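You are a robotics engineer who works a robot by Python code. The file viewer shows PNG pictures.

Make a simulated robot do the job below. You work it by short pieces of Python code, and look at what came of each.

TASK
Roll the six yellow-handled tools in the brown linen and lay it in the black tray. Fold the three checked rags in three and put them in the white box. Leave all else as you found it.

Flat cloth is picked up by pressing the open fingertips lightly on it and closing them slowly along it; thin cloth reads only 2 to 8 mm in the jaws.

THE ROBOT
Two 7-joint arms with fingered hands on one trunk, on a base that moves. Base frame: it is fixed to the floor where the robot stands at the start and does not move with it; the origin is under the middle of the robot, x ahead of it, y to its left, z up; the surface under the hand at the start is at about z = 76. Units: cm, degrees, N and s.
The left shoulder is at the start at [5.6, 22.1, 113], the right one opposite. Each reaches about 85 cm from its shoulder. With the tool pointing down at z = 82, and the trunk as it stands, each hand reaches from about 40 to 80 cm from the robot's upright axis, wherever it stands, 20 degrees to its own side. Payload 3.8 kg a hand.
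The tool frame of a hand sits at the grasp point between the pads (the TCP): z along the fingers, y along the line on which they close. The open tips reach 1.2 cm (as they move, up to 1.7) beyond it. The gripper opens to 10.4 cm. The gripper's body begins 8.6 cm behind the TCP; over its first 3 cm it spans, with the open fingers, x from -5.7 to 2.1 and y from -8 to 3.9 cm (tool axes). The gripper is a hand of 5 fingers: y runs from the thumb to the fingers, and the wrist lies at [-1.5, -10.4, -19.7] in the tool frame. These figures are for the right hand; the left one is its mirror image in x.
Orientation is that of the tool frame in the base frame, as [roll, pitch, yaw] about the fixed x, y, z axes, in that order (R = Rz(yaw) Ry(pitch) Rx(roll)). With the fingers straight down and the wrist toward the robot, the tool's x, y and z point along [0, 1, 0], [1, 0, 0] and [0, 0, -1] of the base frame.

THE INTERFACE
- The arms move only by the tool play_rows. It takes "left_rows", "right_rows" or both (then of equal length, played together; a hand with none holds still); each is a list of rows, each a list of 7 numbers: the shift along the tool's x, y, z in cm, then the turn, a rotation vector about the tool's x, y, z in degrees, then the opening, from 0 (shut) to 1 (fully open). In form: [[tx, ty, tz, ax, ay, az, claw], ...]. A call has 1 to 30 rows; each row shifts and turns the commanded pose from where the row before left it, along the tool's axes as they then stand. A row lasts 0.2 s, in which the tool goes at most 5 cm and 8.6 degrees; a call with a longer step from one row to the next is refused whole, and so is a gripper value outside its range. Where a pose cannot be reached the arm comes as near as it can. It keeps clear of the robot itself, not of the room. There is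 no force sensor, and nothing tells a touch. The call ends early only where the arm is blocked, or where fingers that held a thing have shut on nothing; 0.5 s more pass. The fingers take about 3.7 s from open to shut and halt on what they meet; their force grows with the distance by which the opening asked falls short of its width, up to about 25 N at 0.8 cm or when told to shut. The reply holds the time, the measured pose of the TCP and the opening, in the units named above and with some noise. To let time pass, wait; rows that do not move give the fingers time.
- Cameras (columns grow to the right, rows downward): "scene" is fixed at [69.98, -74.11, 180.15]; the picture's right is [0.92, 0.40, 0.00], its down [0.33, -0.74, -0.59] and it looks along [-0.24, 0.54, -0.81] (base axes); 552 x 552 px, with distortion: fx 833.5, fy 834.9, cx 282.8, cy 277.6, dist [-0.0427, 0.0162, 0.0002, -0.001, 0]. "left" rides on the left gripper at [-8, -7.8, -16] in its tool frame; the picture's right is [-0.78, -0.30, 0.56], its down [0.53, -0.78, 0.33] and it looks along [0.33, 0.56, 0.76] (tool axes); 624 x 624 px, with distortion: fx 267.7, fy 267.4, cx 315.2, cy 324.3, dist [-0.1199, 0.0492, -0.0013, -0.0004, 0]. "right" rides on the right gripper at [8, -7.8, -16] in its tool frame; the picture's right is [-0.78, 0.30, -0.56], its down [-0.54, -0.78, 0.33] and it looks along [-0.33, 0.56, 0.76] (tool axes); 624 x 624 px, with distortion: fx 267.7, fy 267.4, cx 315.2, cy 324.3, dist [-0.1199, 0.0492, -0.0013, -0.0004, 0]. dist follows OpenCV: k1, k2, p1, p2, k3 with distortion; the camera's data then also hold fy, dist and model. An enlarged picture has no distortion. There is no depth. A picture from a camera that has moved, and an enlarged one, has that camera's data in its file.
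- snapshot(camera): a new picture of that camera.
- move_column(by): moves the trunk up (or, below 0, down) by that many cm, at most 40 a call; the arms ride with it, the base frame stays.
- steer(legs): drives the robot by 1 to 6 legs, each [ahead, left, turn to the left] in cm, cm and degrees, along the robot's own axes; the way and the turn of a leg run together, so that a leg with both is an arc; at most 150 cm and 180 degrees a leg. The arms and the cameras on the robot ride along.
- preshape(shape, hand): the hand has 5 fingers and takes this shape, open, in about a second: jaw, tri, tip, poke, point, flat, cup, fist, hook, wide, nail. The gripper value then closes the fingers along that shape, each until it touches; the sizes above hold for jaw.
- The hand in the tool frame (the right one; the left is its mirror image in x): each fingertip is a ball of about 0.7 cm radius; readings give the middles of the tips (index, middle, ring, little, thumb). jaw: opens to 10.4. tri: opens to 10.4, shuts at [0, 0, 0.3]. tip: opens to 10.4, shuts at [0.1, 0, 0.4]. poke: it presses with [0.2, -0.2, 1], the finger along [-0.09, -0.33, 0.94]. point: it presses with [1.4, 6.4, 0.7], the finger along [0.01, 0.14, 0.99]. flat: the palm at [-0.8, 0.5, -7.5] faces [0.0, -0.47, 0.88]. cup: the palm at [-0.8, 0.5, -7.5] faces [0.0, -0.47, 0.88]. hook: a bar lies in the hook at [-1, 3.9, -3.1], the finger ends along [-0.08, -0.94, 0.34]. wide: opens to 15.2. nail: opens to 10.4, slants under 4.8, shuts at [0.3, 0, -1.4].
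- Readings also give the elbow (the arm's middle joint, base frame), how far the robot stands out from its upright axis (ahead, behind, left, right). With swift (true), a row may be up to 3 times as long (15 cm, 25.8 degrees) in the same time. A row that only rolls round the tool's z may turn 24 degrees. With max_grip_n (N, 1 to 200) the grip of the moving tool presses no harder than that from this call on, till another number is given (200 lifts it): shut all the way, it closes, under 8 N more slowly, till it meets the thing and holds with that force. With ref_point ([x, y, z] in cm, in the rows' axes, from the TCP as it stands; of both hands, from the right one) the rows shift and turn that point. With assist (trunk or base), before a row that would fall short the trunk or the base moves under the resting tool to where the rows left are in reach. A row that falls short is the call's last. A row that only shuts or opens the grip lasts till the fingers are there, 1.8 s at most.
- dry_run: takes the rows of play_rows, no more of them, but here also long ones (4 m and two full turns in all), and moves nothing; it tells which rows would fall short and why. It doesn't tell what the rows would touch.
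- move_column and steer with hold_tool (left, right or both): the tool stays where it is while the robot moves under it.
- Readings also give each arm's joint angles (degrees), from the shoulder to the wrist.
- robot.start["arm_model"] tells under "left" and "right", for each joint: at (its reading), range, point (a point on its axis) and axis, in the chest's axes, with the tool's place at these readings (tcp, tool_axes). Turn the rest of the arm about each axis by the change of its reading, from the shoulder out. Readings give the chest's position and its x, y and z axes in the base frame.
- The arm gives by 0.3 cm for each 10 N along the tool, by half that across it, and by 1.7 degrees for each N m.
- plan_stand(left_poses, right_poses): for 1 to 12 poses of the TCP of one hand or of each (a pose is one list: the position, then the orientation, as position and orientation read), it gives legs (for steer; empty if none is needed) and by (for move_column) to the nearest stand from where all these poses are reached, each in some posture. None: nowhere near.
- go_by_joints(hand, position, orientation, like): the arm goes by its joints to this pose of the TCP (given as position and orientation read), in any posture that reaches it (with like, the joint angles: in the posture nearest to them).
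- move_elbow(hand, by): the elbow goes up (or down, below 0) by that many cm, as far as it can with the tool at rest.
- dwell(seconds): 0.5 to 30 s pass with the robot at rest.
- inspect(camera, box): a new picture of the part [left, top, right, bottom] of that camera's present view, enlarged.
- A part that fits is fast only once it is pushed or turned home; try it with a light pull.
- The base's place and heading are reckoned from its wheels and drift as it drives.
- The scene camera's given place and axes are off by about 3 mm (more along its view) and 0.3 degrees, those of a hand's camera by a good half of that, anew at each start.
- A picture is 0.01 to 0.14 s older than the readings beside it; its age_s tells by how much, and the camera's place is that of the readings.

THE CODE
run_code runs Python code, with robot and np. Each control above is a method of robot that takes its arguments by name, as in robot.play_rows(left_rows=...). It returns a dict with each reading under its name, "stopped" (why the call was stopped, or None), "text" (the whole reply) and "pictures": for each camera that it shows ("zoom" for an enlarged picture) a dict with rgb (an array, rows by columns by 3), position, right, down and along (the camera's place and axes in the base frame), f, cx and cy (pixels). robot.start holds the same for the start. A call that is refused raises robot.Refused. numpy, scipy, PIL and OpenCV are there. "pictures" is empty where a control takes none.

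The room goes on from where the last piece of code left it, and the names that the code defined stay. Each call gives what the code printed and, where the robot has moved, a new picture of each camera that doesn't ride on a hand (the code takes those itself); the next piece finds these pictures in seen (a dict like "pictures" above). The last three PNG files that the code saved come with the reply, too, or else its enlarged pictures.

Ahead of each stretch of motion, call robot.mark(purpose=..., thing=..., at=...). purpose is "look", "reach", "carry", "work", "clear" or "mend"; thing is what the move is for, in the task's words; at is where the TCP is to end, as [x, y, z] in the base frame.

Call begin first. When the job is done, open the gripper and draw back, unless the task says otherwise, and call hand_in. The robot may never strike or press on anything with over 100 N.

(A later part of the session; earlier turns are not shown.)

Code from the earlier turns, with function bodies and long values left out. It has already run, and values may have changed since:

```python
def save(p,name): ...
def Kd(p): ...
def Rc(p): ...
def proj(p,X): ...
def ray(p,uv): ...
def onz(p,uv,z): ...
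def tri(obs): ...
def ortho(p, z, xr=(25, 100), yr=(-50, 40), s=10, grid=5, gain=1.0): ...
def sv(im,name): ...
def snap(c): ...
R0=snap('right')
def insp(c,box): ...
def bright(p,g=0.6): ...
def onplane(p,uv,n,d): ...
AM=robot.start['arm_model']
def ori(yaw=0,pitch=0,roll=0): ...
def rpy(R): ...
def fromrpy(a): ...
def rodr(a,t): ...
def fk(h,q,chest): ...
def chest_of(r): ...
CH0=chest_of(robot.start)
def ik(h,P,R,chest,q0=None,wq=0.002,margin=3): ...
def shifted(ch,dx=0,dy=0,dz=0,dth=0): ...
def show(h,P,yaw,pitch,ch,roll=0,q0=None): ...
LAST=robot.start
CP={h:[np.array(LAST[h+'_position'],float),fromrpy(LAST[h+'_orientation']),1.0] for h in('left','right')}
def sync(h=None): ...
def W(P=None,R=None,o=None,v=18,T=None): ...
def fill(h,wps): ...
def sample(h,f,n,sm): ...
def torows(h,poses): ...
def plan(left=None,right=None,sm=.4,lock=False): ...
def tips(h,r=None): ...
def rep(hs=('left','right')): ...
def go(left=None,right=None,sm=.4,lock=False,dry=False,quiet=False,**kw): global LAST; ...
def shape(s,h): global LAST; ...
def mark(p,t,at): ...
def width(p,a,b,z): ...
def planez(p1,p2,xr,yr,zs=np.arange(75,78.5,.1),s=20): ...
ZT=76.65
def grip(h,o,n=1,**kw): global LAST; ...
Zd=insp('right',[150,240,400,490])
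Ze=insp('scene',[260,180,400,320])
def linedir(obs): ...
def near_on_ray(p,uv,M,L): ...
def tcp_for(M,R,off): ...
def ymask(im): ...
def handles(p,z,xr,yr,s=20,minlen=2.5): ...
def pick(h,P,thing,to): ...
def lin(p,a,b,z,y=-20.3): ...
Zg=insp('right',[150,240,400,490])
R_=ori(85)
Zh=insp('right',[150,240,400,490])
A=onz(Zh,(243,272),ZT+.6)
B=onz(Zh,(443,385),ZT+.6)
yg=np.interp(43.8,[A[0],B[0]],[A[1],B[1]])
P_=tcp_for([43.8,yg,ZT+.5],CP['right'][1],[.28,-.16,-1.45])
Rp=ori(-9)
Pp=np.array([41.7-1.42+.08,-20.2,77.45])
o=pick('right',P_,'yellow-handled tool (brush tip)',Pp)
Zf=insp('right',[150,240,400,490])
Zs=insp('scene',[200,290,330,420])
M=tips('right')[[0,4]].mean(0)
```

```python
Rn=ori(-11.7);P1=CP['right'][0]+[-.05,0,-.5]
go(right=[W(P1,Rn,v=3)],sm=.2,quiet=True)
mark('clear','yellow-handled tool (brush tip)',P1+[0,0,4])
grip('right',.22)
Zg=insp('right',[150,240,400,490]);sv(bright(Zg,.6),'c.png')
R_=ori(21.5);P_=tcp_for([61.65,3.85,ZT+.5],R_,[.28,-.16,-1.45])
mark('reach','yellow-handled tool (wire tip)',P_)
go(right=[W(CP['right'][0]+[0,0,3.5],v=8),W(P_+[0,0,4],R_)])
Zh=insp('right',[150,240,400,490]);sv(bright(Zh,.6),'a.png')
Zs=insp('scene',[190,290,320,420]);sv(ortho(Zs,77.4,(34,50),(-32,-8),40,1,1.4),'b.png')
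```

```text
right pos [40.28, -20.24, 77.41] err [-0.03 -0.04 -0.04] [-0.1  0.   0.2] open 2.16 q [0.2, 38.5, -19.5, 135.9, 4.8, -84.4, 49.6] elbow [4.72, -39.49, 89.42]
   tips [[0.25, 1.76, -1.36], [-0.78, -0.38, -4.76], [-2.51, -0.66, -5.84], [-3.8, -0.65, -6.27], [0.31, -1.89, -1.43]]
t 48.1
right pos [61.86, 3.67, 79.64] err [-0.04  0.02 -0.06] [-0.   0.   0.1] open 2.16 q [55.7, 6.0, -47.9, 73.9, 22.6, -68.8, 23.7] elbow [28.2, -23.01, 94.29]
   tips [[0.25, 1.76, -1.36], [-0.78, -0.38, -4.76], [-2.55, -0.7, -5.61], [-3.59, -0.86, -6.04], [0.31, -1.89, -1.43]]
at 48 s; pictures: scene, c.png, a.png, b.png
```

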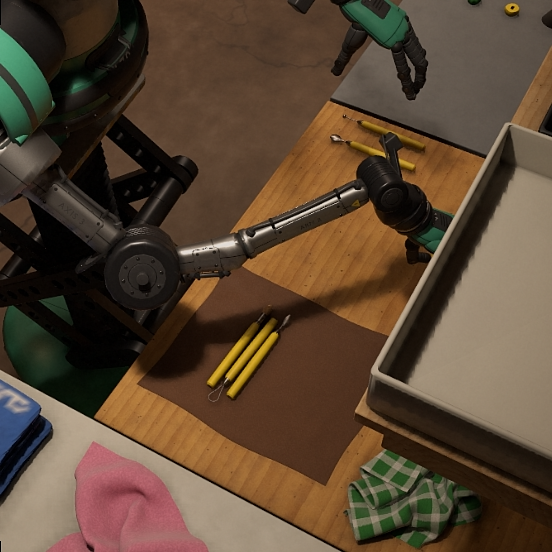

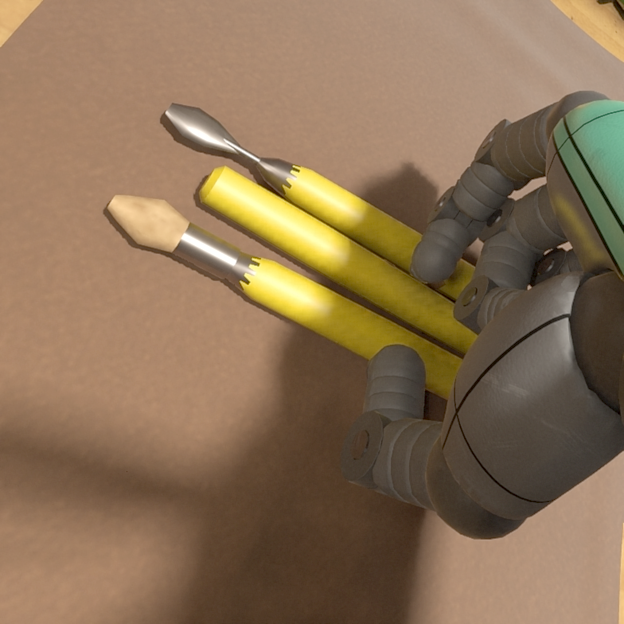

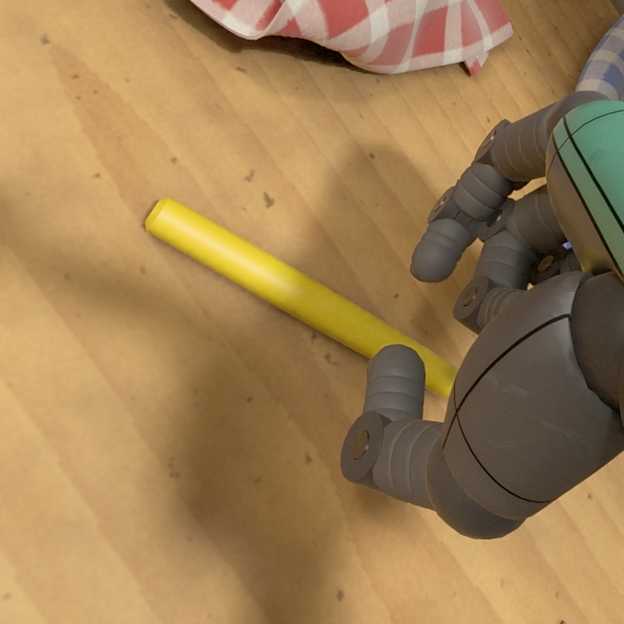

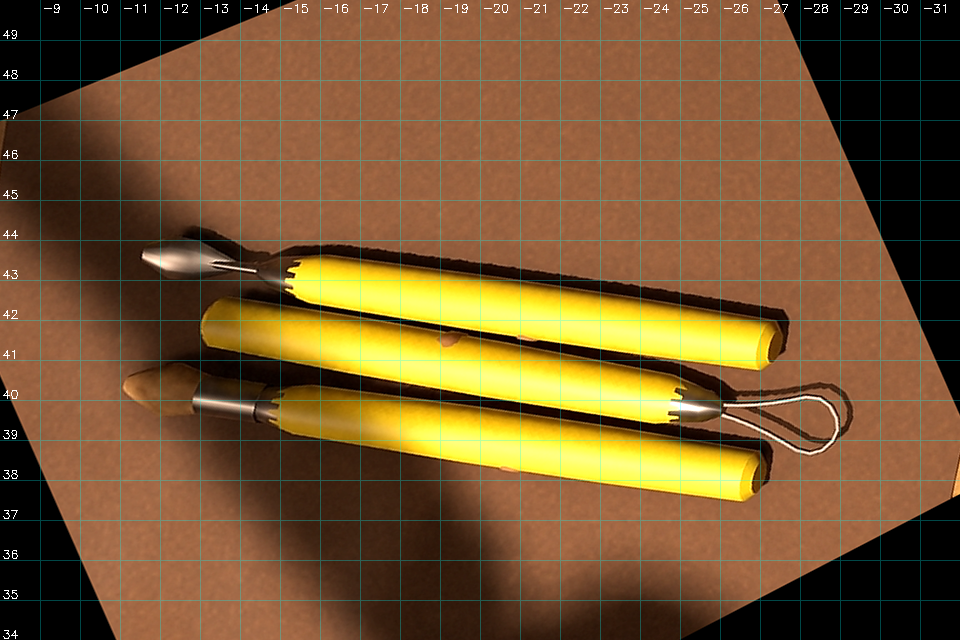

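```python
A=onz(Zh,(160,217),ZT+.6);B=onz(Zh,(443,378),ZT+.6);u=(B-A)/np.linalg.norm(B-A);print(A,B,np.degrees(np.arctan2(u[1],u[0])))
G=A+u*6.9;print(G)
P_=tcp_for(G,CP['right'][1],[.28,-.16,-1.45]);P_[2]=75.7
Rp=ori(-11);Pp=np.array([42.45,-20.5,77.3])
o=pick('right',P_,'yellow-handled tool (wire tip)',Pp);print(o)
if o>.5:
    go(right=[W(Pp+[0,0,3.5],Rp),W(Pp+[0,0,.8],v=5)])
Zf=insp('right',[150,240,400,490]);sv(bright(Zf,.6),'a.png')
Zs=insp('scene',[190,290,320,420]);sv(bright(Zs,.6),'b.png')
```

```text
[59.11303822 10.6497644  77.25      ] [63.25157643  0.51853204 77.25      ] -67.78032545476808
[61.72233322  4.26215298 77.25      ]
right pos [61.96, 4.06, 75.63] err [-0.01 -0.   -0.07] [ 0.  -0.1  0.1] open 1.14 q [53.6, 4.6, -49.0, 68.8, 20.7, -63.0, 23.7] elbow [27.51, -22.19, 93.52]
   tips [[0.39, 1.12, -1.46], [-0.77, -0.44, -5.26], [-2.48, -0.69, -5.92], [-3.56, -0.69, -6.57], [0.31, -1.42, -1.61]]
0.96
t 55.0
right pos [42.47, -20.57, 78.08] err [ 0.02 -0.07 -0.02] [0.1 0.1 0.2] open 0.96 q [11.0, 48.2, -27.1, 132.6, 12.8, -82.9, 57.6] elbow [8.79, -43.02, 92.71]
   tips [[0.23, 1.12, -1.38], [-0.74, -0.33, -5.77], [-2.55, -0.61, -6.39], [-3.69, -0.63, -6.91], [0.35, -1.39, -1.55]]
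at 55 s; pictures: scene, a.png, b.png
```

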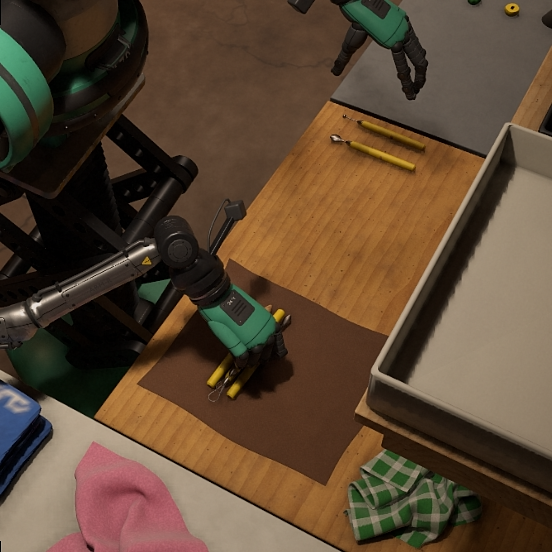

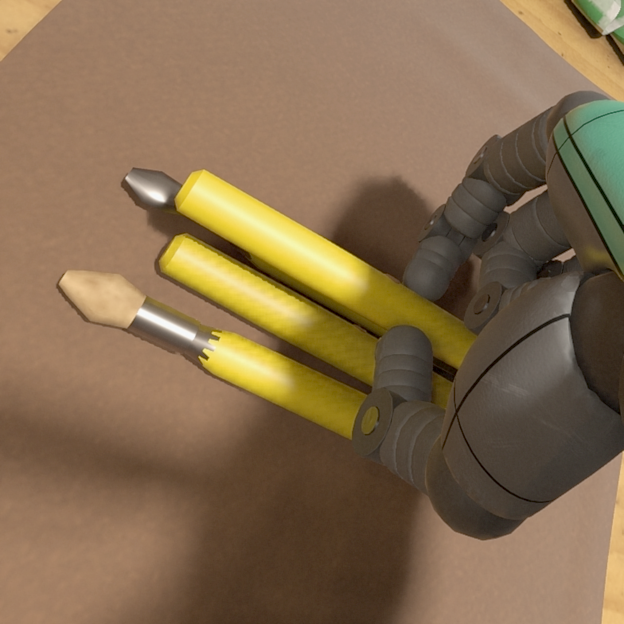

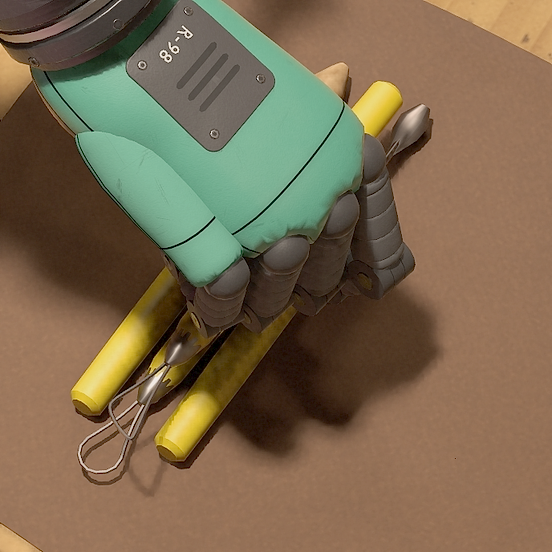

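```python
M=tips('right')[[0,4]].mean(0);print(M)
print('scene held');lin(Zs,(385,95),(183,343),M[2]);print('scene first');lin(Zs,(172,445),(290,305),77.4)
print('hand held');lin(Zf,(192,192),(415,322),M[2]);print('hand second');lin(Zf,(178,257),(370,370),77.4)
```

```text
[ 42.39376435 -20.26283182  79.5457373 ]
scene held
   [ 42.81 -13.04  79.55] [ 40.7  -24.54  79.55] x at y0 41.48  yaw -10.4
scene first
   [ 41.4  -27.05  77.4 ] [ 42.72 -20.73  77.4 ] x at y0 42.81  yaw -11.8
hand held
   [ 43.23 -13.26  79.55] [ 42.06 -20.1   79.55] x at y0 42.02  yaw -9.7
hand second
   [ 42.32 -13.8   77.4 ] [ 40.98 -20.11  77.4 ] x at y0 40.94  yaw -12.0
at 55 s; pictures: none, as the robot has not moved
```

```python
P1=CP['right'][0]+[0,0,-.72]
go(right=[W(P1,ori(-10.2),v=3)],sm=.2,quiet=True)
mark('clear','yellow-handled tool (wire tip)',[40,-40,95])
grip('right',.22)
Zg=insp('right',[150,240,400,490]);sv(bright(Zg,.6),'c.png')
# left hand: to the second spoon tool while the right draws back
RL=ori(-96);PL=tcp_for([44.3,24.4,ZT+.5],RL,[-.28,-.16,-1.45])
go(right=[W(P1+[0,0,5],v=8),W([41,-40,95],ori(0))],dry=True)
go(left=[W(PL+[0,0,4],RL)],dry=True);
```

```text
right pos [42.51, -20.52, 77.36] err [ 0.06 -0.02 -0.02] [ 0.   0.1 -0.1] open 2.34 q [10.5, 48.2, -27.6, 131.8, 12.1, -81.5, 57.4] elbow [8.71, -43.0, 92.6]
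   tips [[0.24, 1.83, -1.33], [-0.99, -0.38, -4.67], [-2.55, -0.68, -5.56], [-3.7, -0.75, -6.26], [0.2, -2.04, -1.47]]
12 rows; every row is in reach
right fingertips at the last pose, as now bent (base frame): [[43.0, -39.8, 96.4], [40.7, -40.9, 99.7], [40.4, -42.5, 100.6], [40.4, -43.7, 101.3], [39.1, -39.8, 96.5]]
15 rows; every row is in reach
left fingertips at the last pose, as now bent (base frame): [[43.3, 18.5, 79.4], [45.0, 18.3, 79.3], [46.7, 18.0, 79.7], [48.2, 18.1, 81.6], [45.1, 30.1, 79.5]]
at 57 s; pictures: scene, c.png
```

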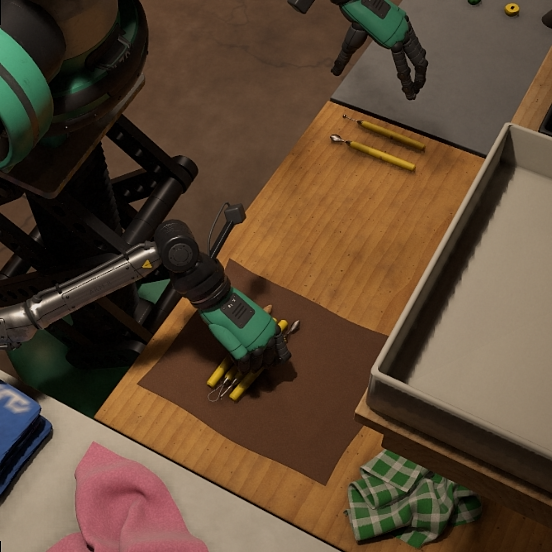

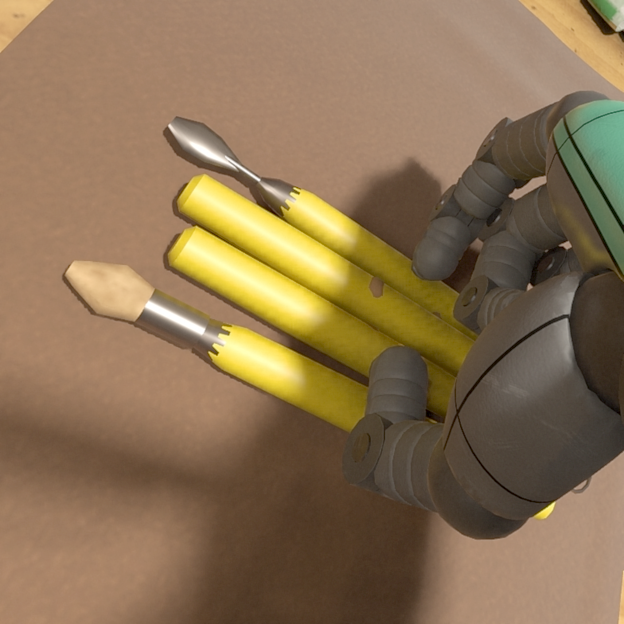

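```python
go(right=[W(P1+[0,0,4],v=8)],sm=.2,quiet=True)
mark('reach','yellow-handled tool (second spoon tip)',PL)
shape('nail','left')
go(right=[W([43,-42,93],ori(0))],left=[W(PL+[0,0,4],RL,.22)])
Zh=insp('left',[224,240,474,490]);sv(bright(Zh,.6),'a.png')
Zs=insp('scene',[190,290,320,420]);sv(ortho(Zs,77.4,(34,50),(-32,-8),40,1,1.4),'b.png')
```

```text
left nail 10.32 [[-0.02, 5.76, 0.28], [0.96, -0.38, -4.63], [2.47, -0.87, -5.2], [3.68, -0.87, -5.54], [-0.03, -5.87, 0.2]]
t 63.6
left pos [44.49, 24.22, 79.75] err [-0.07  0.01  0.05] [-0.1  0.1  0. ] open 2.43 q [34.7, 53.6, -28.0, 97.7, 93.5, -85.2, -72.8] elbow [15.89, 44.79, 97.4]
   tips [[-0.27, 1.77, -1.38], [0.87, -0.39, -4.8], [2.56, -0.66, -5.66], [3.61, -0.86, -6.22], [-0.17, -2.01, -1.59]]
right pos [43.03, -41.99, 92.99] err [ 0.03  0.01 -0.01] [ 0.1 -0.1 -0.1] open 2.34 q [-14.3, 60.0, 38.6, 124.1, 63.5, -78.1, 13.5] elbow [2.48, -48.28, 100.1]
   tips [[0.24, 1.83, -1.33], [-0.99, -0.38, -4.67], [-2.54, -0.68, -5.56], [-3.63, -0.85, -6.27], [0.2, -2.04, -1.47]]
at 64 s; pictures: scene, a.png, b.png
```

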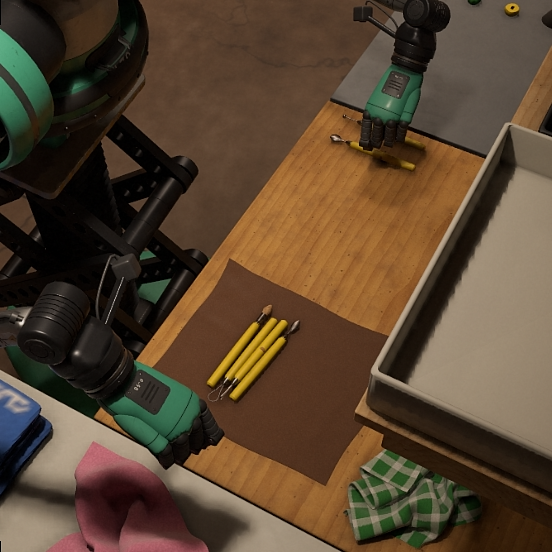

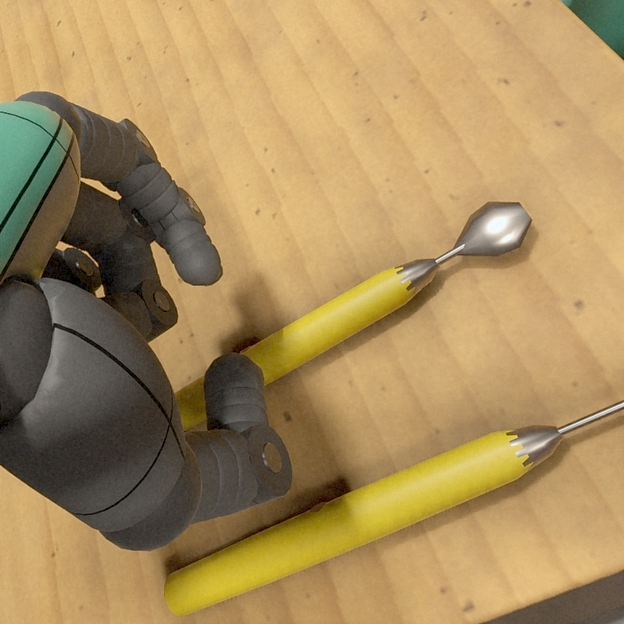

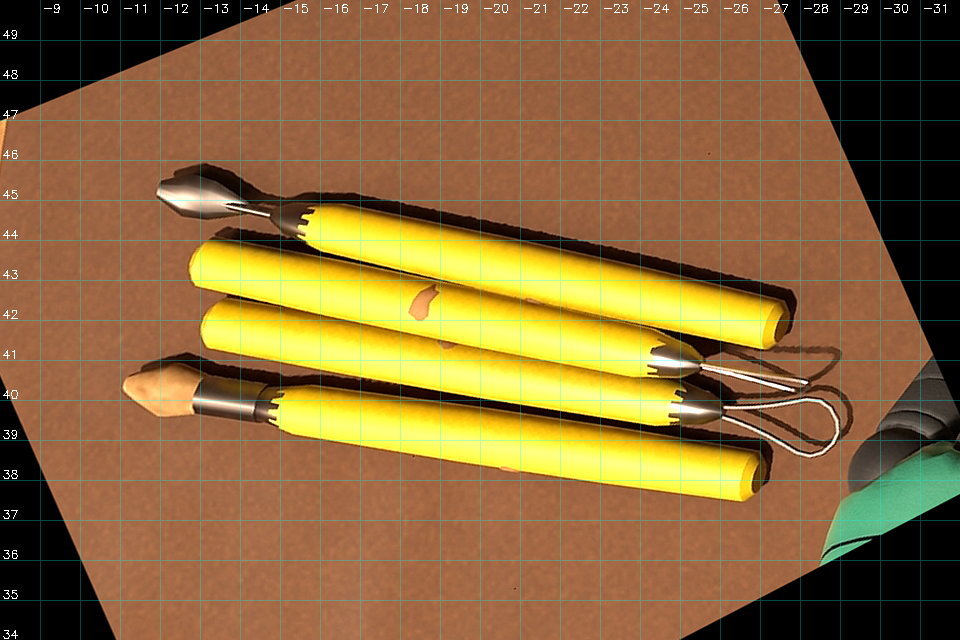

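```python
X,e=tri([(Ze,(232,372)),(Zd,(385,428))]);print(X,e,(X-np.array([47.18,-2.75,79.58]))@ori(82))
A=onz(Zh,(403,280),ZT+.6);B=onz(Zh,(190,408),ZT+.6);print(A,B);A2=onz(Zh,(518,449),ZT+.6);B2=onz(Zh,(178,592),ZT+.6);print(A2,B2)
print(tips('left')[[0,4]])
Zk=insp('right',[0,0,624,624]);sv(bright(snap('right'),.7),'a.png')
```

```text
[45.91 -6.35 82.1 ] [0.06, 0.06] [ 0.75661728 -3.74171489 -2.52      ]
[39.94861876 25.07409698 77.25      ] [48.65711742 24.38057326 77.25      ]
[39.98515663 30.56770942 77.25      ] [51.47067947 29.23543287 77.25      ]
[[44.03911688 22.4900646  81.13355626]
 [44.53407728 26.23922621 81.33678376]]
at 64 s; pictures: a.png
```

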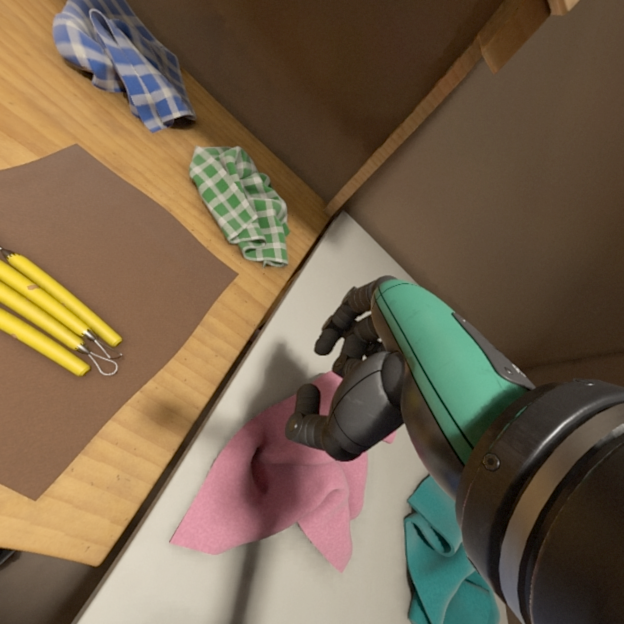

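```python
P_=tcp_for([44.5,24.6,0],CP['left'][1],[-.25,-.16,-1.45]);P_[2]=75.7
RpL=ori(-10);PpL=np.array([45.5,-18.7,77.5])
go(left=[W(PpL+[0,0,3],RpL)],dry=True)
go(left=[W(P_+[0,0,2],o=.185,v=6)],sm=0,quiet=True)
o=pick('left',P_,'yellow-handled tool (second spoon tip)',PpL);print(o)
Zf=insp('left',[224,240,474,490]);sv(bright(Zf,.6),'a.png')
```

```text
14 rows; every row is in reach
left fingertips at the last pose, as now bent (base frame): [[47.1, -19.3, 82.0], [45.2, -17.8, 85.3], [45.2, -16.1, 86.2], [45.3, -15.0, 86.8], [43.4, -18.6, 82.2]]
left pos [44.67, 24.45, 75.75] err [-0.06  0.04  0.05] [0.  0.1 0.1] open 0.96 q [32.9, 51.5, -29.7, 93.4, 91.2, -82.5, -77.1] elbow [15.68, 44.0, 96.3]
   tips [[-0.41, 1.04, -1.51], [0.92, -0.39, -5.19], [2.47, -0.67, -5.95], [3.6, -0.77, -6.51], [-0.27, -1.41, -1.61]]
0.84
at 68 s; pictures: scene, a.png
```

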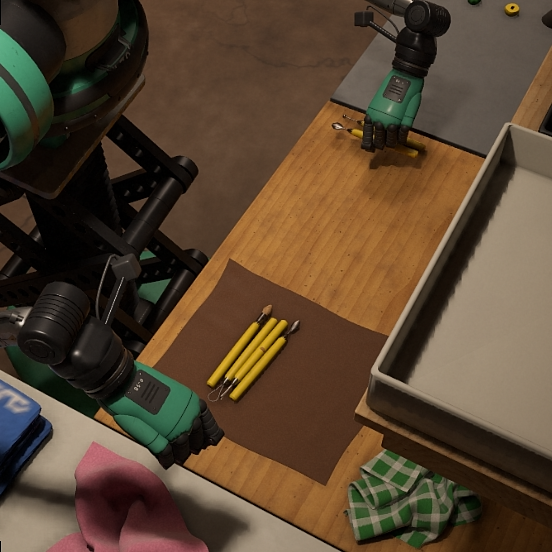

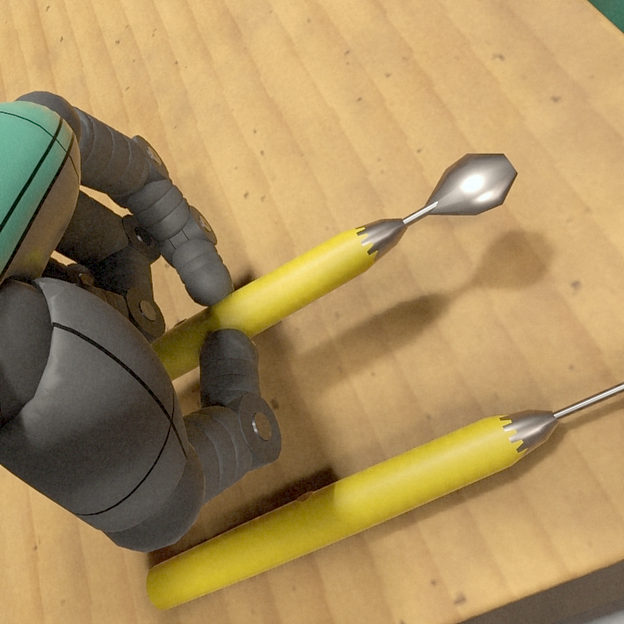

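```python
go(left=[W(PpL+[0,0,4],RpL),W(PpL+[0,0,.7],v=5)])
Zf=insp('left',[224,240,474,490]);sv(bright(Zf,.6),'a.png')
Zs=insp('scene',[190,290,320,420]);sv(bright(Zs,.6),'b.png')
```

```text
t 71.9
left pos [45.43, -18.72, 78.23] err [-0.07 -0.02  0.03] [ 0.2 -0.1 -0.2] open 0.84 q [54.2, -6.6, -72.8, 83.6, 7.8, -86.6, 64.8] elbow [26.5, 15.88, 93.4]
   tips [[-0.42, 1.04, -1.33], [0.91, -0.19, -5.74], [2.49, -0.64, -6.37], [3.63, -0.65, -6.98], [-0.36, -1.26, -1.47]]
at 72 s; pictures: scene, a.png, b.png
```

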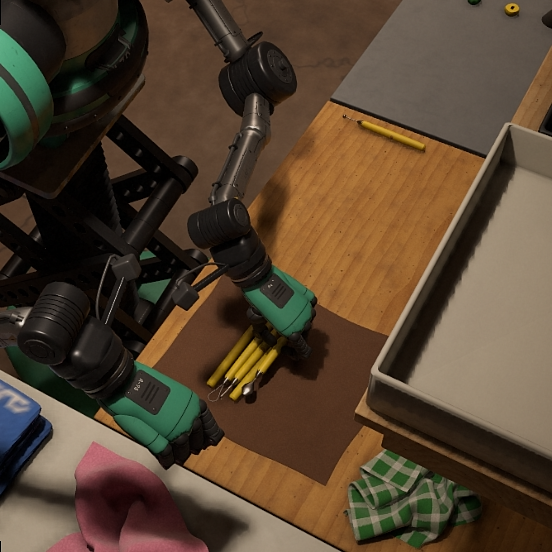

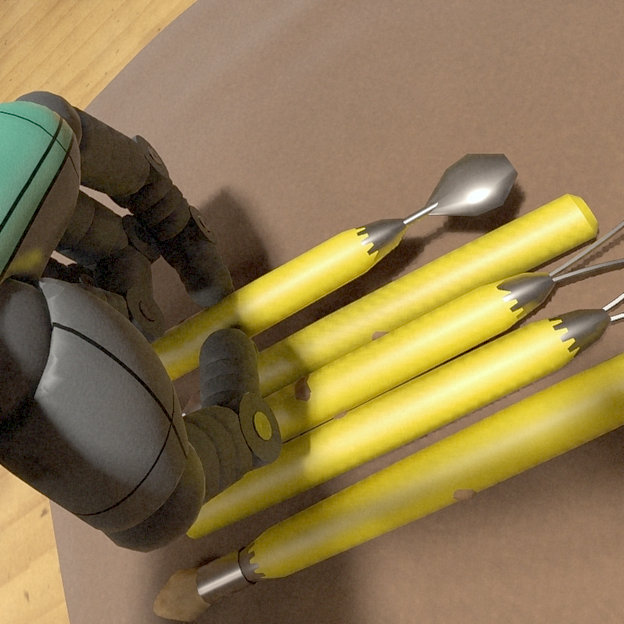

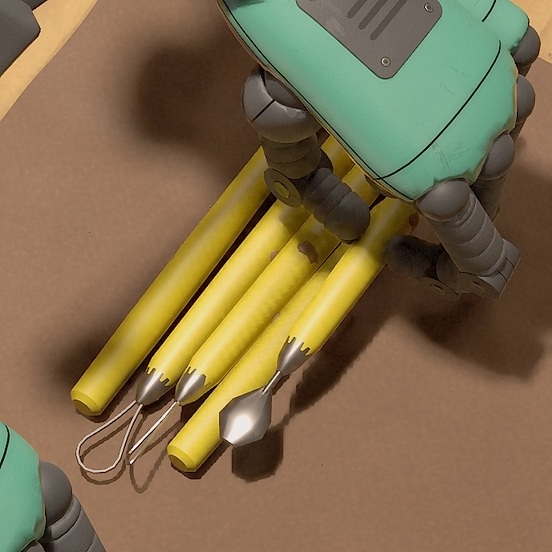

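```python
M=tips('left')[[0,4]].mean(0);print(M)
print('scene held');lin(Zs,(393,210),(296,348),M[2]);lin(Zs,(393,210),(232,440),M[2])
print('hand held');lin(Zf,(170,352),(366,242),M[2]);print('hand first');lin(Zf,(275,368),(582,214),77.4)
print(tri([(Zs,(296,348)),(Zf,(366,242))]),tri([(Zs,(186,453)),(Zf,(584,214))]),tri([(Zs,(196,380)),(Zf,(508,299))]),tri([(Zs,(155,379)),(Zf,(563,336))]))
```

```text
[ 45.2494059  -19.08873097  79.628436  ]
scene held
   [ 44.93 -17.19  79.63] [ 44.16 -23.27  79.63] x at y0 44.54  yaw -7.2
   [ 44.93 -17.19  79.63] [ 43.69 -27.14  79.63] x at y0 44.55  yaw -7.1
hand held
   [ 45.38 -17.01  79.63] [ 43.96 -23.54  79.63] x at y0 44.66  yaw -12.3
hand first
   [ 43.89 -18.76  77.4 ] [ 41.86 -27.86  77.4 ] x at y0 43.55  yaw -12.6
(array([ 44.09, -23.39,  79.55]), [0.16, 0.16]) (array([ 41.88, -27.6 ,  77.93]), [0.31, 0.31]) (array([ 41.2 , -25.05,  78.15]), [0.15, 0.15]) (array([ 39.87, -25.41,  77.88]), [0.13, 0.13])
at 72 s; pictures: none, as the robot has not moved
```

```python
P1=CP['left'][0]+[.2,0,-.7]
go(left=[W(P1,ori(-12.5),v=3)],sm=.2,quiet=True)
mark('clear','yellow-handled tool (second spoon tip)',P1+[0,0,4])
grip('left',.2)
RL=ori(-96.6);PL=tcp_for([44.6,30.0,ZT+.5],RL,[-.28,-.16,-1.45])
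mark('reach','yellow-handled tool (ball tip)',PL)
go(left=[W(P1+[0,0,4],v=8),W(PL+[0,0,4.5],RL)])
Zh=insp('left',[224,240,524,540]);sv(bright(Zh,.6),'a.png')
Zs=insp('scene',[190,290,320,420]);sv(ortho(Zs,77.4,(34,50),(-32,-8),40,1,1.4),'b.png')
```

```text
left pos [45.56, -18.71, 77.47] err [-0.14 -0.01 -0.03] [-0.   0.3  0.1] open 2.1 q [57.8, -4.8, -76.5, 83.3, 12.8, -83.6, 66.4] elbow [27.7, 16.79, 94.41]
   tips [[-0.31, 1.8, -1.2], [0.9, -0.49, -4.72], [2.37, -0.71, -5.54], [3.62, -0.86, -6.18], [-0.27, -1.89, -1.51]]
t 78.3
left pos [44.82, 29.81, 80.15] err [-0.04  0.   -0.05] [-0.2  0.3 -0.1] open 2.1 q [62.9, 69.7, -66.5, 91.5, 115.5, -73.6, -85.3] elbow [16.51, 48.6, 106.4]
   tips [[-0.31, 1.8, -1.2], [0.9, -0.49, -4.72], [2.4, -0.7, -5.46], [3.62, -0.86, -6.18], [-0.27, -1.89, -1.51]]
at 78 s; pictures: scene, a.png, b.png
```

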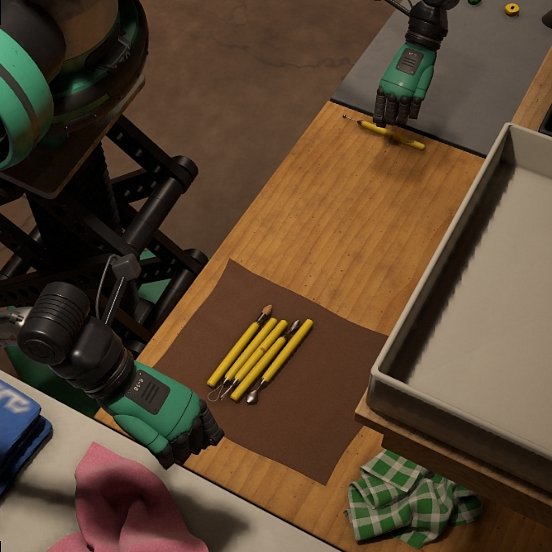

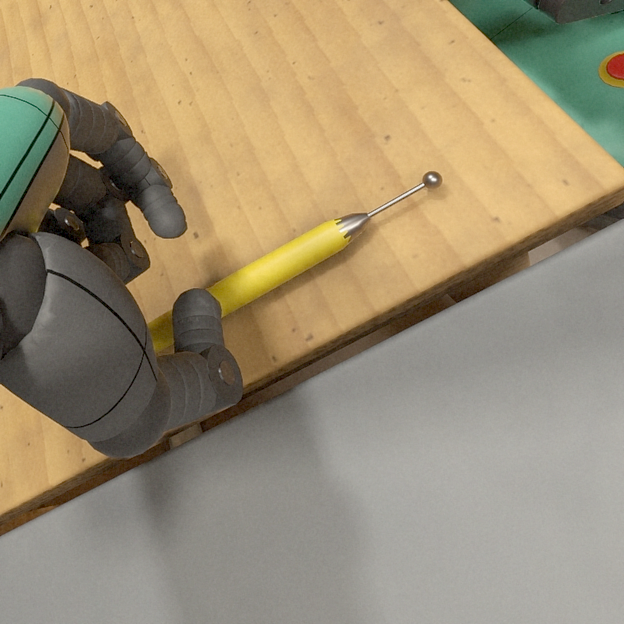

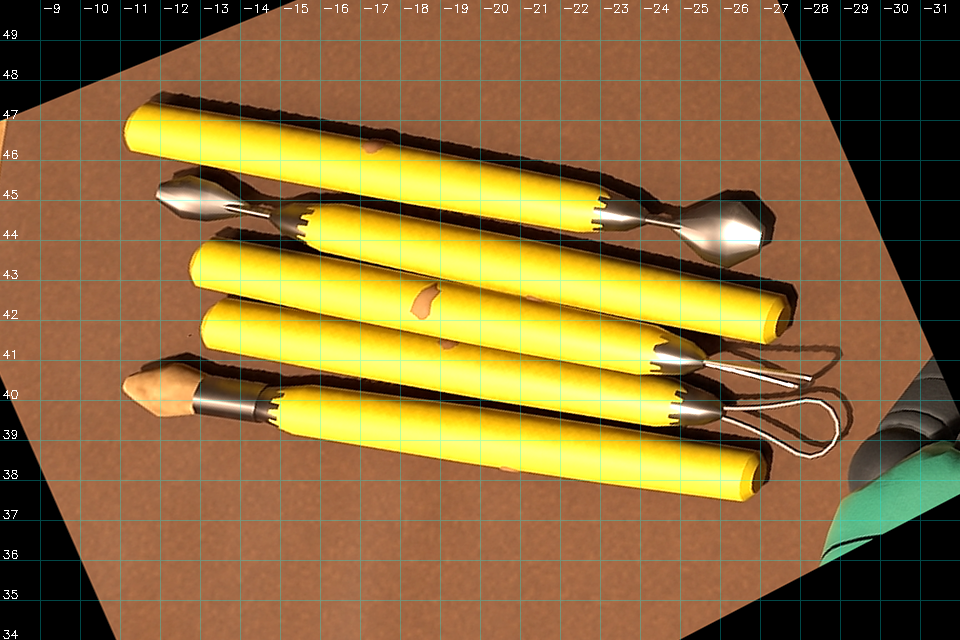

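```python
A=onz(Zh,(339,231),ZT+.6);B=onz(Zh,(160,332),ZT+.6);u=(B-A)/np.linalg.norm(B-A);print(A,B,np.degrees(np.arctan2(u[1],u[0])))
G=A+u*4.7;print(G)
P_=tcp_for(G,CP['left'][1],[-.28,-.16,-1.45]);P_[2]=75.7
RpL=ori(-11);PpL=np.array([42.15,-19.0,77.7])
o=pick('left',P_,'yellow-handled tool (ball tip)',PpL);print(o)
if o>.5: go(left=[W(PpL+[0,0,4],RpL),W(PpL+[0,0,.7],v=5)])
Zf=insp('left',[224,240,474,490]);sv(bright(Zf,.6),'a.png')
Zs=insp('scene',[190,290,320,420]);sv(bright(Zs,.6),'b.png')
```

```text
[40.16191786 30.55901917 77.25      ] [49.04682117 29.4960969  77.25      ] -6.822009388563179
[44.82864163 30.00072782 77.25      ]
left pos [45.06, 29.83, 75.68] err [-0.03  0.02 -0.02] [-0.1  0.3  0. ] open 0.9 q [59.3, 66.3, -67.4, 86.8, 114.1, -70.5, -89.2] elbow [17.2, 47.79, 104.7]
   tips [[-0.38, 1.1, -1.41], [0.88, -0.3, -5.21], [2.56, -0.7, -6.0], [3.71, -0.82, -6.7], [-0.29, -1.39, -1.44]]
0.81
t 86.7
left pos [42.07, -18.99, 78.32] err [-0.08  0.01 -0.08] [ 0.2  0.1 -0.2] open 0.81 q [67.3, -3.6, -87.9, 89.0, 21.7, -86.7, 79.9] elbow [30.19, 17.29, 97.79]
   tips [[-0.38, 1.1, -1.41], [0.83, -0.27, -5.7], [2.49, -0.42, -6.33], [3.73, -0.63, -6.93], [-0.31, -1.4, -1.48]]
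at 87 s; pictures: scene, a.png, b.png
```

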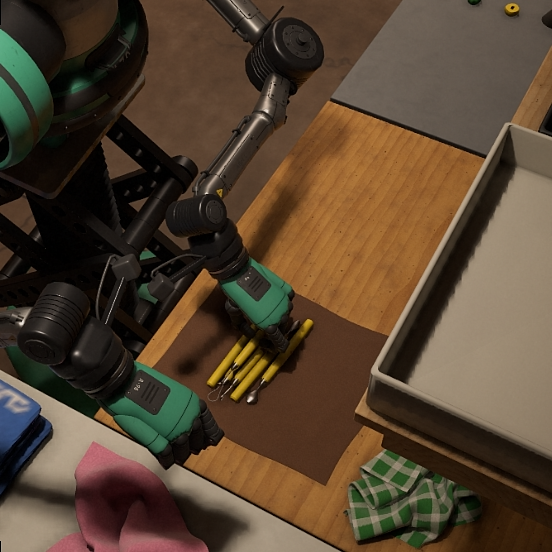

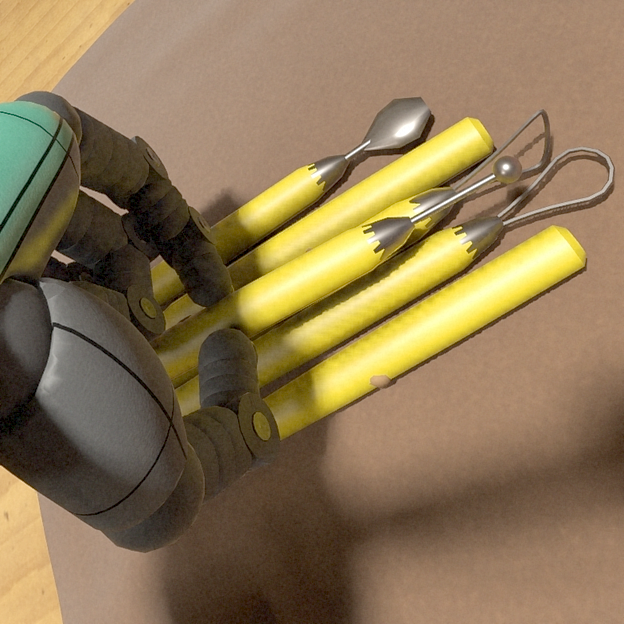

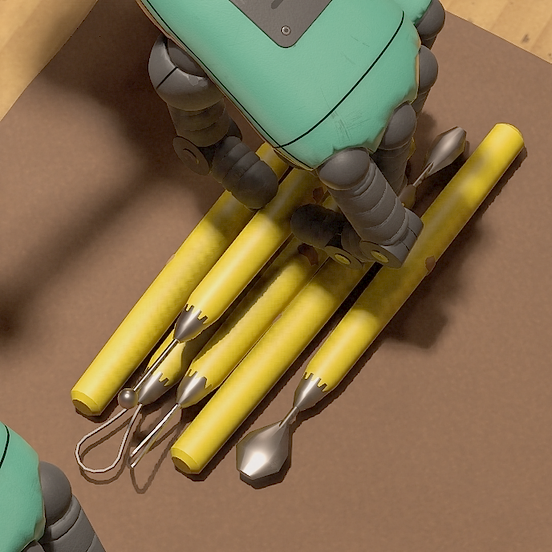

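```python
M=tips('left')[[0,4]].mean(0);print(M)
print('scene held');lin(Zs,(298,185),(193,320),M[2])
print('hand held');lin(Zf,(170,358),(372,242),M[2]);print('hand loop');lin(Zf,(270,358),(464,241),77.5)
P1=CP['left'][0]+[.15,0,-.85]
go(left=[W(P1,ori(-11.5),v=3)],sm=.2,quiet=True)
mark('clear','yellow-handled tool (ball tip)',P1+[0,0,6])
grip('left',.2)
Zf=insp('left',[224,240,474,490]);sv(bright(Zf,.6),'a.png')
Zs=insp('scene',[190,290,320,420]);sv(bright(Zs,.6),'b.png')
```

```text
[ 41.85734058 -19.30473104  79.76404652]
scene held
   [ 41.66 -17.65  79.76] [ 40.69 -23.74  79.76] x at y0 41.24  yaw -9.1
hand held
   [ 41.85 -17.22  79.76] [ 40.35 -23.9   79.76] x at y0 41.16  yaw -12.6
hand loop
   [ 40.85 -19.03  77.5 ] [ 39.73 -25.56  77.5 ] x at y0 40.64  yaw -9.8
left pos [42.19, -18.99, 77.49] err [-0.11  0.01 -0.06] [ 0.2  0.1 -0.2] open 2.01 q [66.7, -3.5, -88.3, 88.1, 21.2, -85.3, 79.5] elbow [29.99, 17.41, 97.6]
   tips [[-0.26, 1.76, -1.34], [0.73, -0.44, -4.8], [2.54, -0.55, -5.61], [3.58, -0.81, -6.22], [-0.33, -1.83, -1.55]]
at 89 s; pictures: scene, a.png, b.png
```

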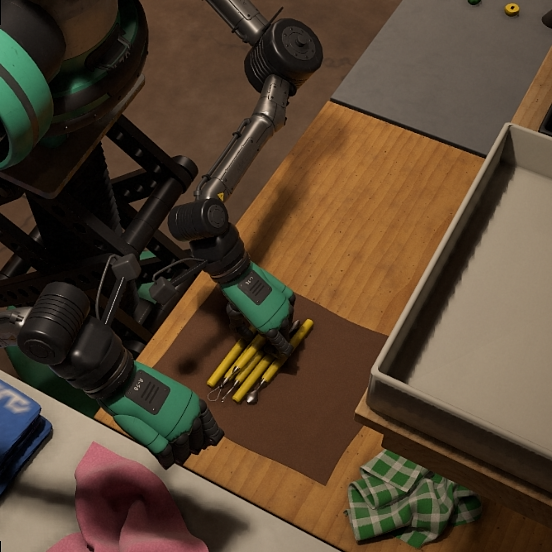

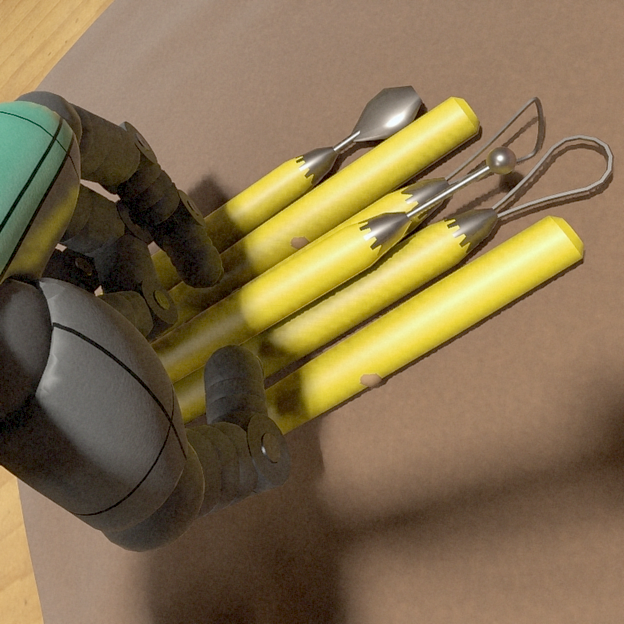

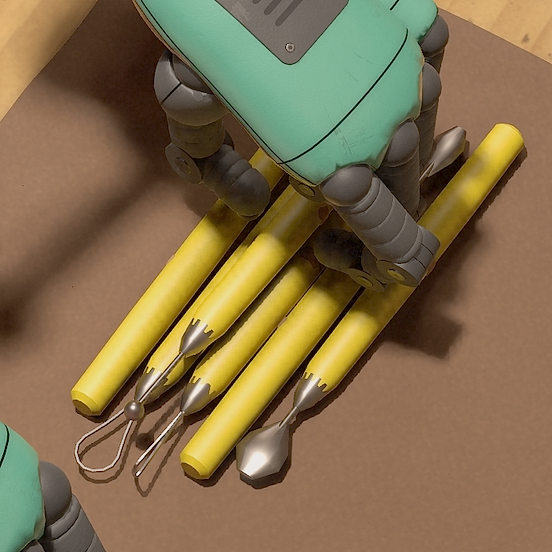

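```python
S1=snap('scene');R3=snap('right')
print('white table far corner',tri([(R3,(345,211)),(R0,(416,283))]))
for z in (76,78,80,82):
    print(z,'scene edge',onz(S1,(345,552),z).round(1),onz(S1,(95,418),z).round(1),onz(S1,(20,383),z).round(1),'R3',onz(R3,(345,211),z).round(1),onz(R3,(77,622),z).round(1),'R0',onz(R0,(328,622),z).round(1),onz(R0,(375,437),z).round(1))
def cost(h,P,yaw,pitch,ch,roll=0):
    q,e,pts=ik(h,np.array(P,float),ori(yaw,pitch,roll),ch)
    rg=np.array(AM[h]['range']);mg=min((q-rg[:,0]).min(),(rg[:,1]-q).min())
    return e,mg
poses=[('right',[32,-27.5,77],9,0),('left',[34,-9.5,77],-21,0),('right',[42,-28.5,80],9,-35),('left',[44,-10.5,80],-21,-35),('right',[57,-30,77],9,0),('left',[58.5,-12,77],-21,0),('right',[33,-28,79],9,20),('left',[35,-10,79],-21,20)]
for dx,dy,dth in ((0,0,0),(-4,0,0),(-7,0,0),(-5,-5,0),(-7,-8,0),(-4,0,-20),(-7,0,-20),(-8,-5,-15)):
    ch=shifted(CH0,dx,dy,0,dth);print((dx,dy,dth),' '.join('%.1f/%d'%cost(*p,ch) for p in poses))
print(robot.plan_stand(left_poses=[list(p[1])+list(rpy(ori(p[2],p[3]))) for p in poses if p[0]=='left'],right_poses=[list(p[1])+list(rpy(ori(p[2],p[3]))) for p in poses if p[0]=='right'])['text'])
print(LAST['chest position'],LAST['stands out'])
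```

```text
white table far corner (array([ 82.96, -43.9 ,  79.87]), [0.49, 0.49])
76 scene edge [ 63.7 -40.5  76. ] [ 25.5 -37.2  76. ] [ 12.8 -36.8  76. ] R3 [ 90.4 -45.4  76. ] [ 23.1 -38.7  76. ] R0 [ 24.7 -40.4  76. ] [ 47.5 -42.5  76. ]
78 scene edge [ 63.9 -41.2  78. ] [ 26.3 -37.9  78. ] [ 13.9 -37.5  78. ] R3 [ 87.1 -44.7  78. ] [ 23.9 -38.4  78. ] R0 [ 25.4 -38.6  78. ] [ 46.7 -40.6  78. ]
80 scene edge [ 64.  -41.8  80. ] [ 27.2 -38.6  80. ] [ 15.  -38.2  80. ] R3 [ 83.7 -44.   80. ] [ 24.6 -38.1  80. ] R0 [ 26.  -36.8  80. ] [ 46.  -38.6  80. ]
82 scene edge [ 64.1 -42.5  82. ] [ 28.  -39.3  82. ] [ 16.1 -38.9  82. ] R3 [ 80.4 -43.3  82. ] [ 25.3 -37.8  82. ] R0 [ 26.7 -35.   82. ] [ 45.3 -36.7  82. ]
(0, 0, 0) 1.6/3 0.0/24 0.0/3 0.0/12 0.0/45 0.0/22 1.8/3 0.0/19
(-4, 0, 0) 0.0/4 0.0/27 0.0/3 0.0/13 0.0/46 0.0/16 0.1/3 0.0/24
(-7, 0, 0) 0.0/9 0.0/30 0.0/4 0.0/9 0.0/48 0.0/10 0.0/6 0.0/27
(-5, -5, 0) 0.0/4 0.0/23 0.0/3 0.0/14 0.0/46 0.0/24 0.9/3 0.0/18
(-7, -8, 0) 0.0/7 0.0/23 0.0/3 0.0/15 0.0/43 0.0/26 0.0/3 0.0/17
(-4, 0, -20) 0.0/17 0.0/15 0.0/7 0.0/10 0.0/28 0.0/45 0.0/13 0.0/12
(-7, 0, -20) 0.0/23 0.0/19 0.0/11 0.0/12 0.0/23 0.0/44 0.0/18 0.0/14
(-8, -5, -15) 0.0/19 0.0/17 0.0/8 0.0/12 0.0/26 0.0/43 0.0/14 0.0/12
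legs: [[0.0, 0.0, -15.0]]
by: 0.0
[1.64, -0.02, 113.66] [49.0, 32.0, 29.0, 55.0]
at 89 s; pictures: scene
```

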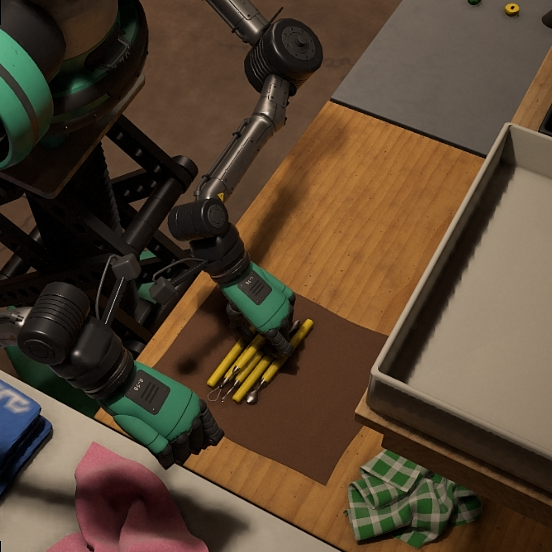

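```python
Zw=insp('scene',[0,280,240,552]);sv(bright(Zw,.55),'a.png')
print('blue',onz(S1,(52,425),81),onz(S1,(0,385),83),onz(S1,(0,500),81))
print('base edge',[onz(S1,u,25).round(0) for u in((5,315),(20,380),(60,402),(100,395))])
```

```text
blue [ 22.96176148 -42.09818055  81.        ] [ 14.40821818 -40.61923952  83.        ] [ 22.63102322 -53.39744089  81.        ]
base edge [array([-28.,  -5.,  25.]), array([-16., -18.,  25.]), array([ -5., -19.,  25.]), array([  2., -14.,  25.])]
at 89 s; pictures: a.png
```

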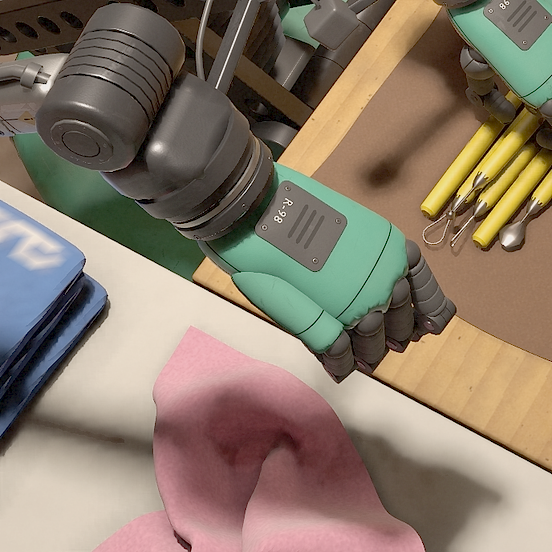

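```python
mark('work','six yellow-handled tools (gather them on the linen)',[42.5,-20,77])
go(left=[W([42.5,-19.8,81.5],ori(-7.5),v=8)],sm=.2,quiet=True)
shape('jaw','left')
go(left=[W([42.6,-20,79.0],o=.82,v=5)],sm=.2)
JT={}
def logtips(h): 
    if LAST[h+'_shape']=='jaw':
        t=np.array(LAST[h+'_fingertips']);JT[(h,LAST[h+'_opening'])]=t
logtips('left')
Zf=insp('left',[174,190,524,540]);sv(bright(Zf,.6),'a.png')
Zs=insp('scene',[190,290,320,420]);sv(bright(Zs,.6),'b.png')
print(tips('left').round(2))
```

```text
left jaw 9.24 [[-0.5, 5.74, 0.32], [1.13, 5.22, 0.46], [2.86, 5.0, 0.25], [4.31, 4.65, -1.4], [-0.11, -5.69, 0.25]]
t 93.1
left pos [42.49, -19.99, 78.95] err [-0.11  0.01 -0.05] [-0.1  0.  -0.2] open 9.0 q [70.3, -6.5, -89.4, 85.7, 24.3, -87.5, 84.3] elbow [30.7, 15.8, 99.2]
   tips [[-0.53, 5.32, 0.47], [1.14, 5.21, 0.38], [2.8, 5.04, -0.01], [4.24, 5.06, -1.51], [0.02, -5.0, 0.28]]
[[ 47.69 -21.23  78.48]
 [ 47.81 -19.56  78.57]
 [ 47.86 -17.89  78.96]
 [ 48.07 -16.46  80.45]
 [ 37.54 -19.3   78.67]]
at 93 s; pictures: scene, a.png, b.png
```

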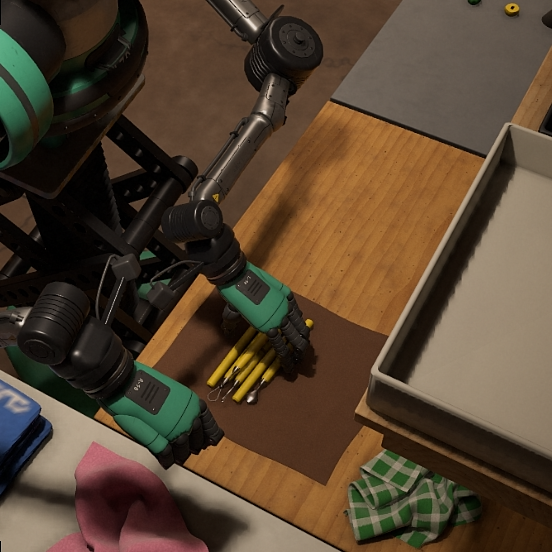

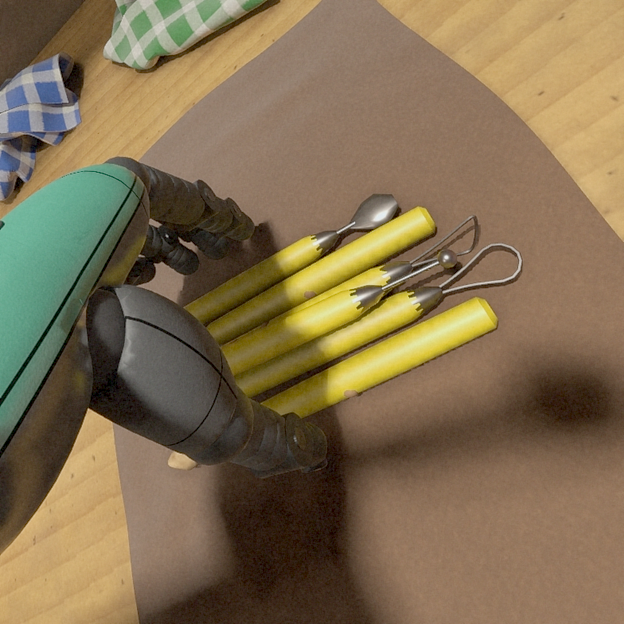

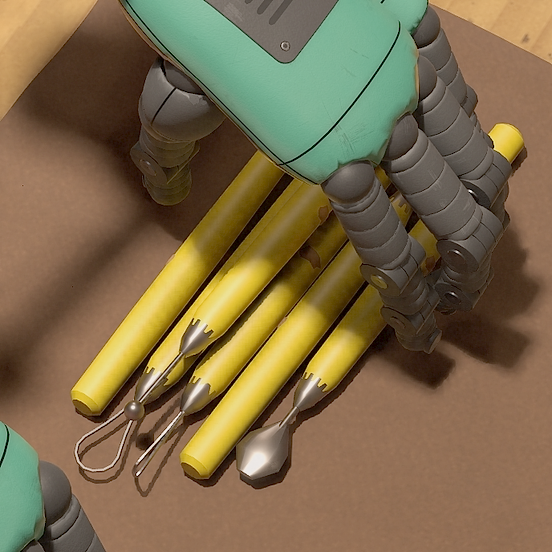

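```python
go(left=[W([42.6,-20,78.12],v=3),W([41.6,-19.85,78.15],o=.58,T=1.4)],sm=.2,max_grip_n=4)
logtips('left')
Zf=insp('left',[174,190,524,540]);sv(bright(Zf,.6),'a.png')
Zs=insp('scene',[190,290,320,420]);sv(bright(Zs,.6),'b.png')
print(tips('left').round(2))
```

```text
t 95.6
left pos [41.53, -19.93, 78.11] err [-0.07 -0.08 -0.04] [-0.1  0.  -0.2] open 6.93 q [69.1, -6.4, -90.4, 86.7, 23.1, -87.9, 85.4] elbow [30.4, 15.92, 98.6]
   tips [[-0.54, 4.03, 0.36], [1.09, 4.18, 0.44], [2.63, 3.82, -0.01], [4.27, 3.95, -1.25], [-0.02, -3.95, 0.36]]
[[ 45.45 -21.01  77.75]
 [ 45.82 -19.41  77.67]
 [ 45.67 -17.84  78.12]
 [ 46.02 -16.23  79.35]
 [ 37.61 -19.42  77.75]]
at 96 s; pictures: scene, a.png, b.png
```

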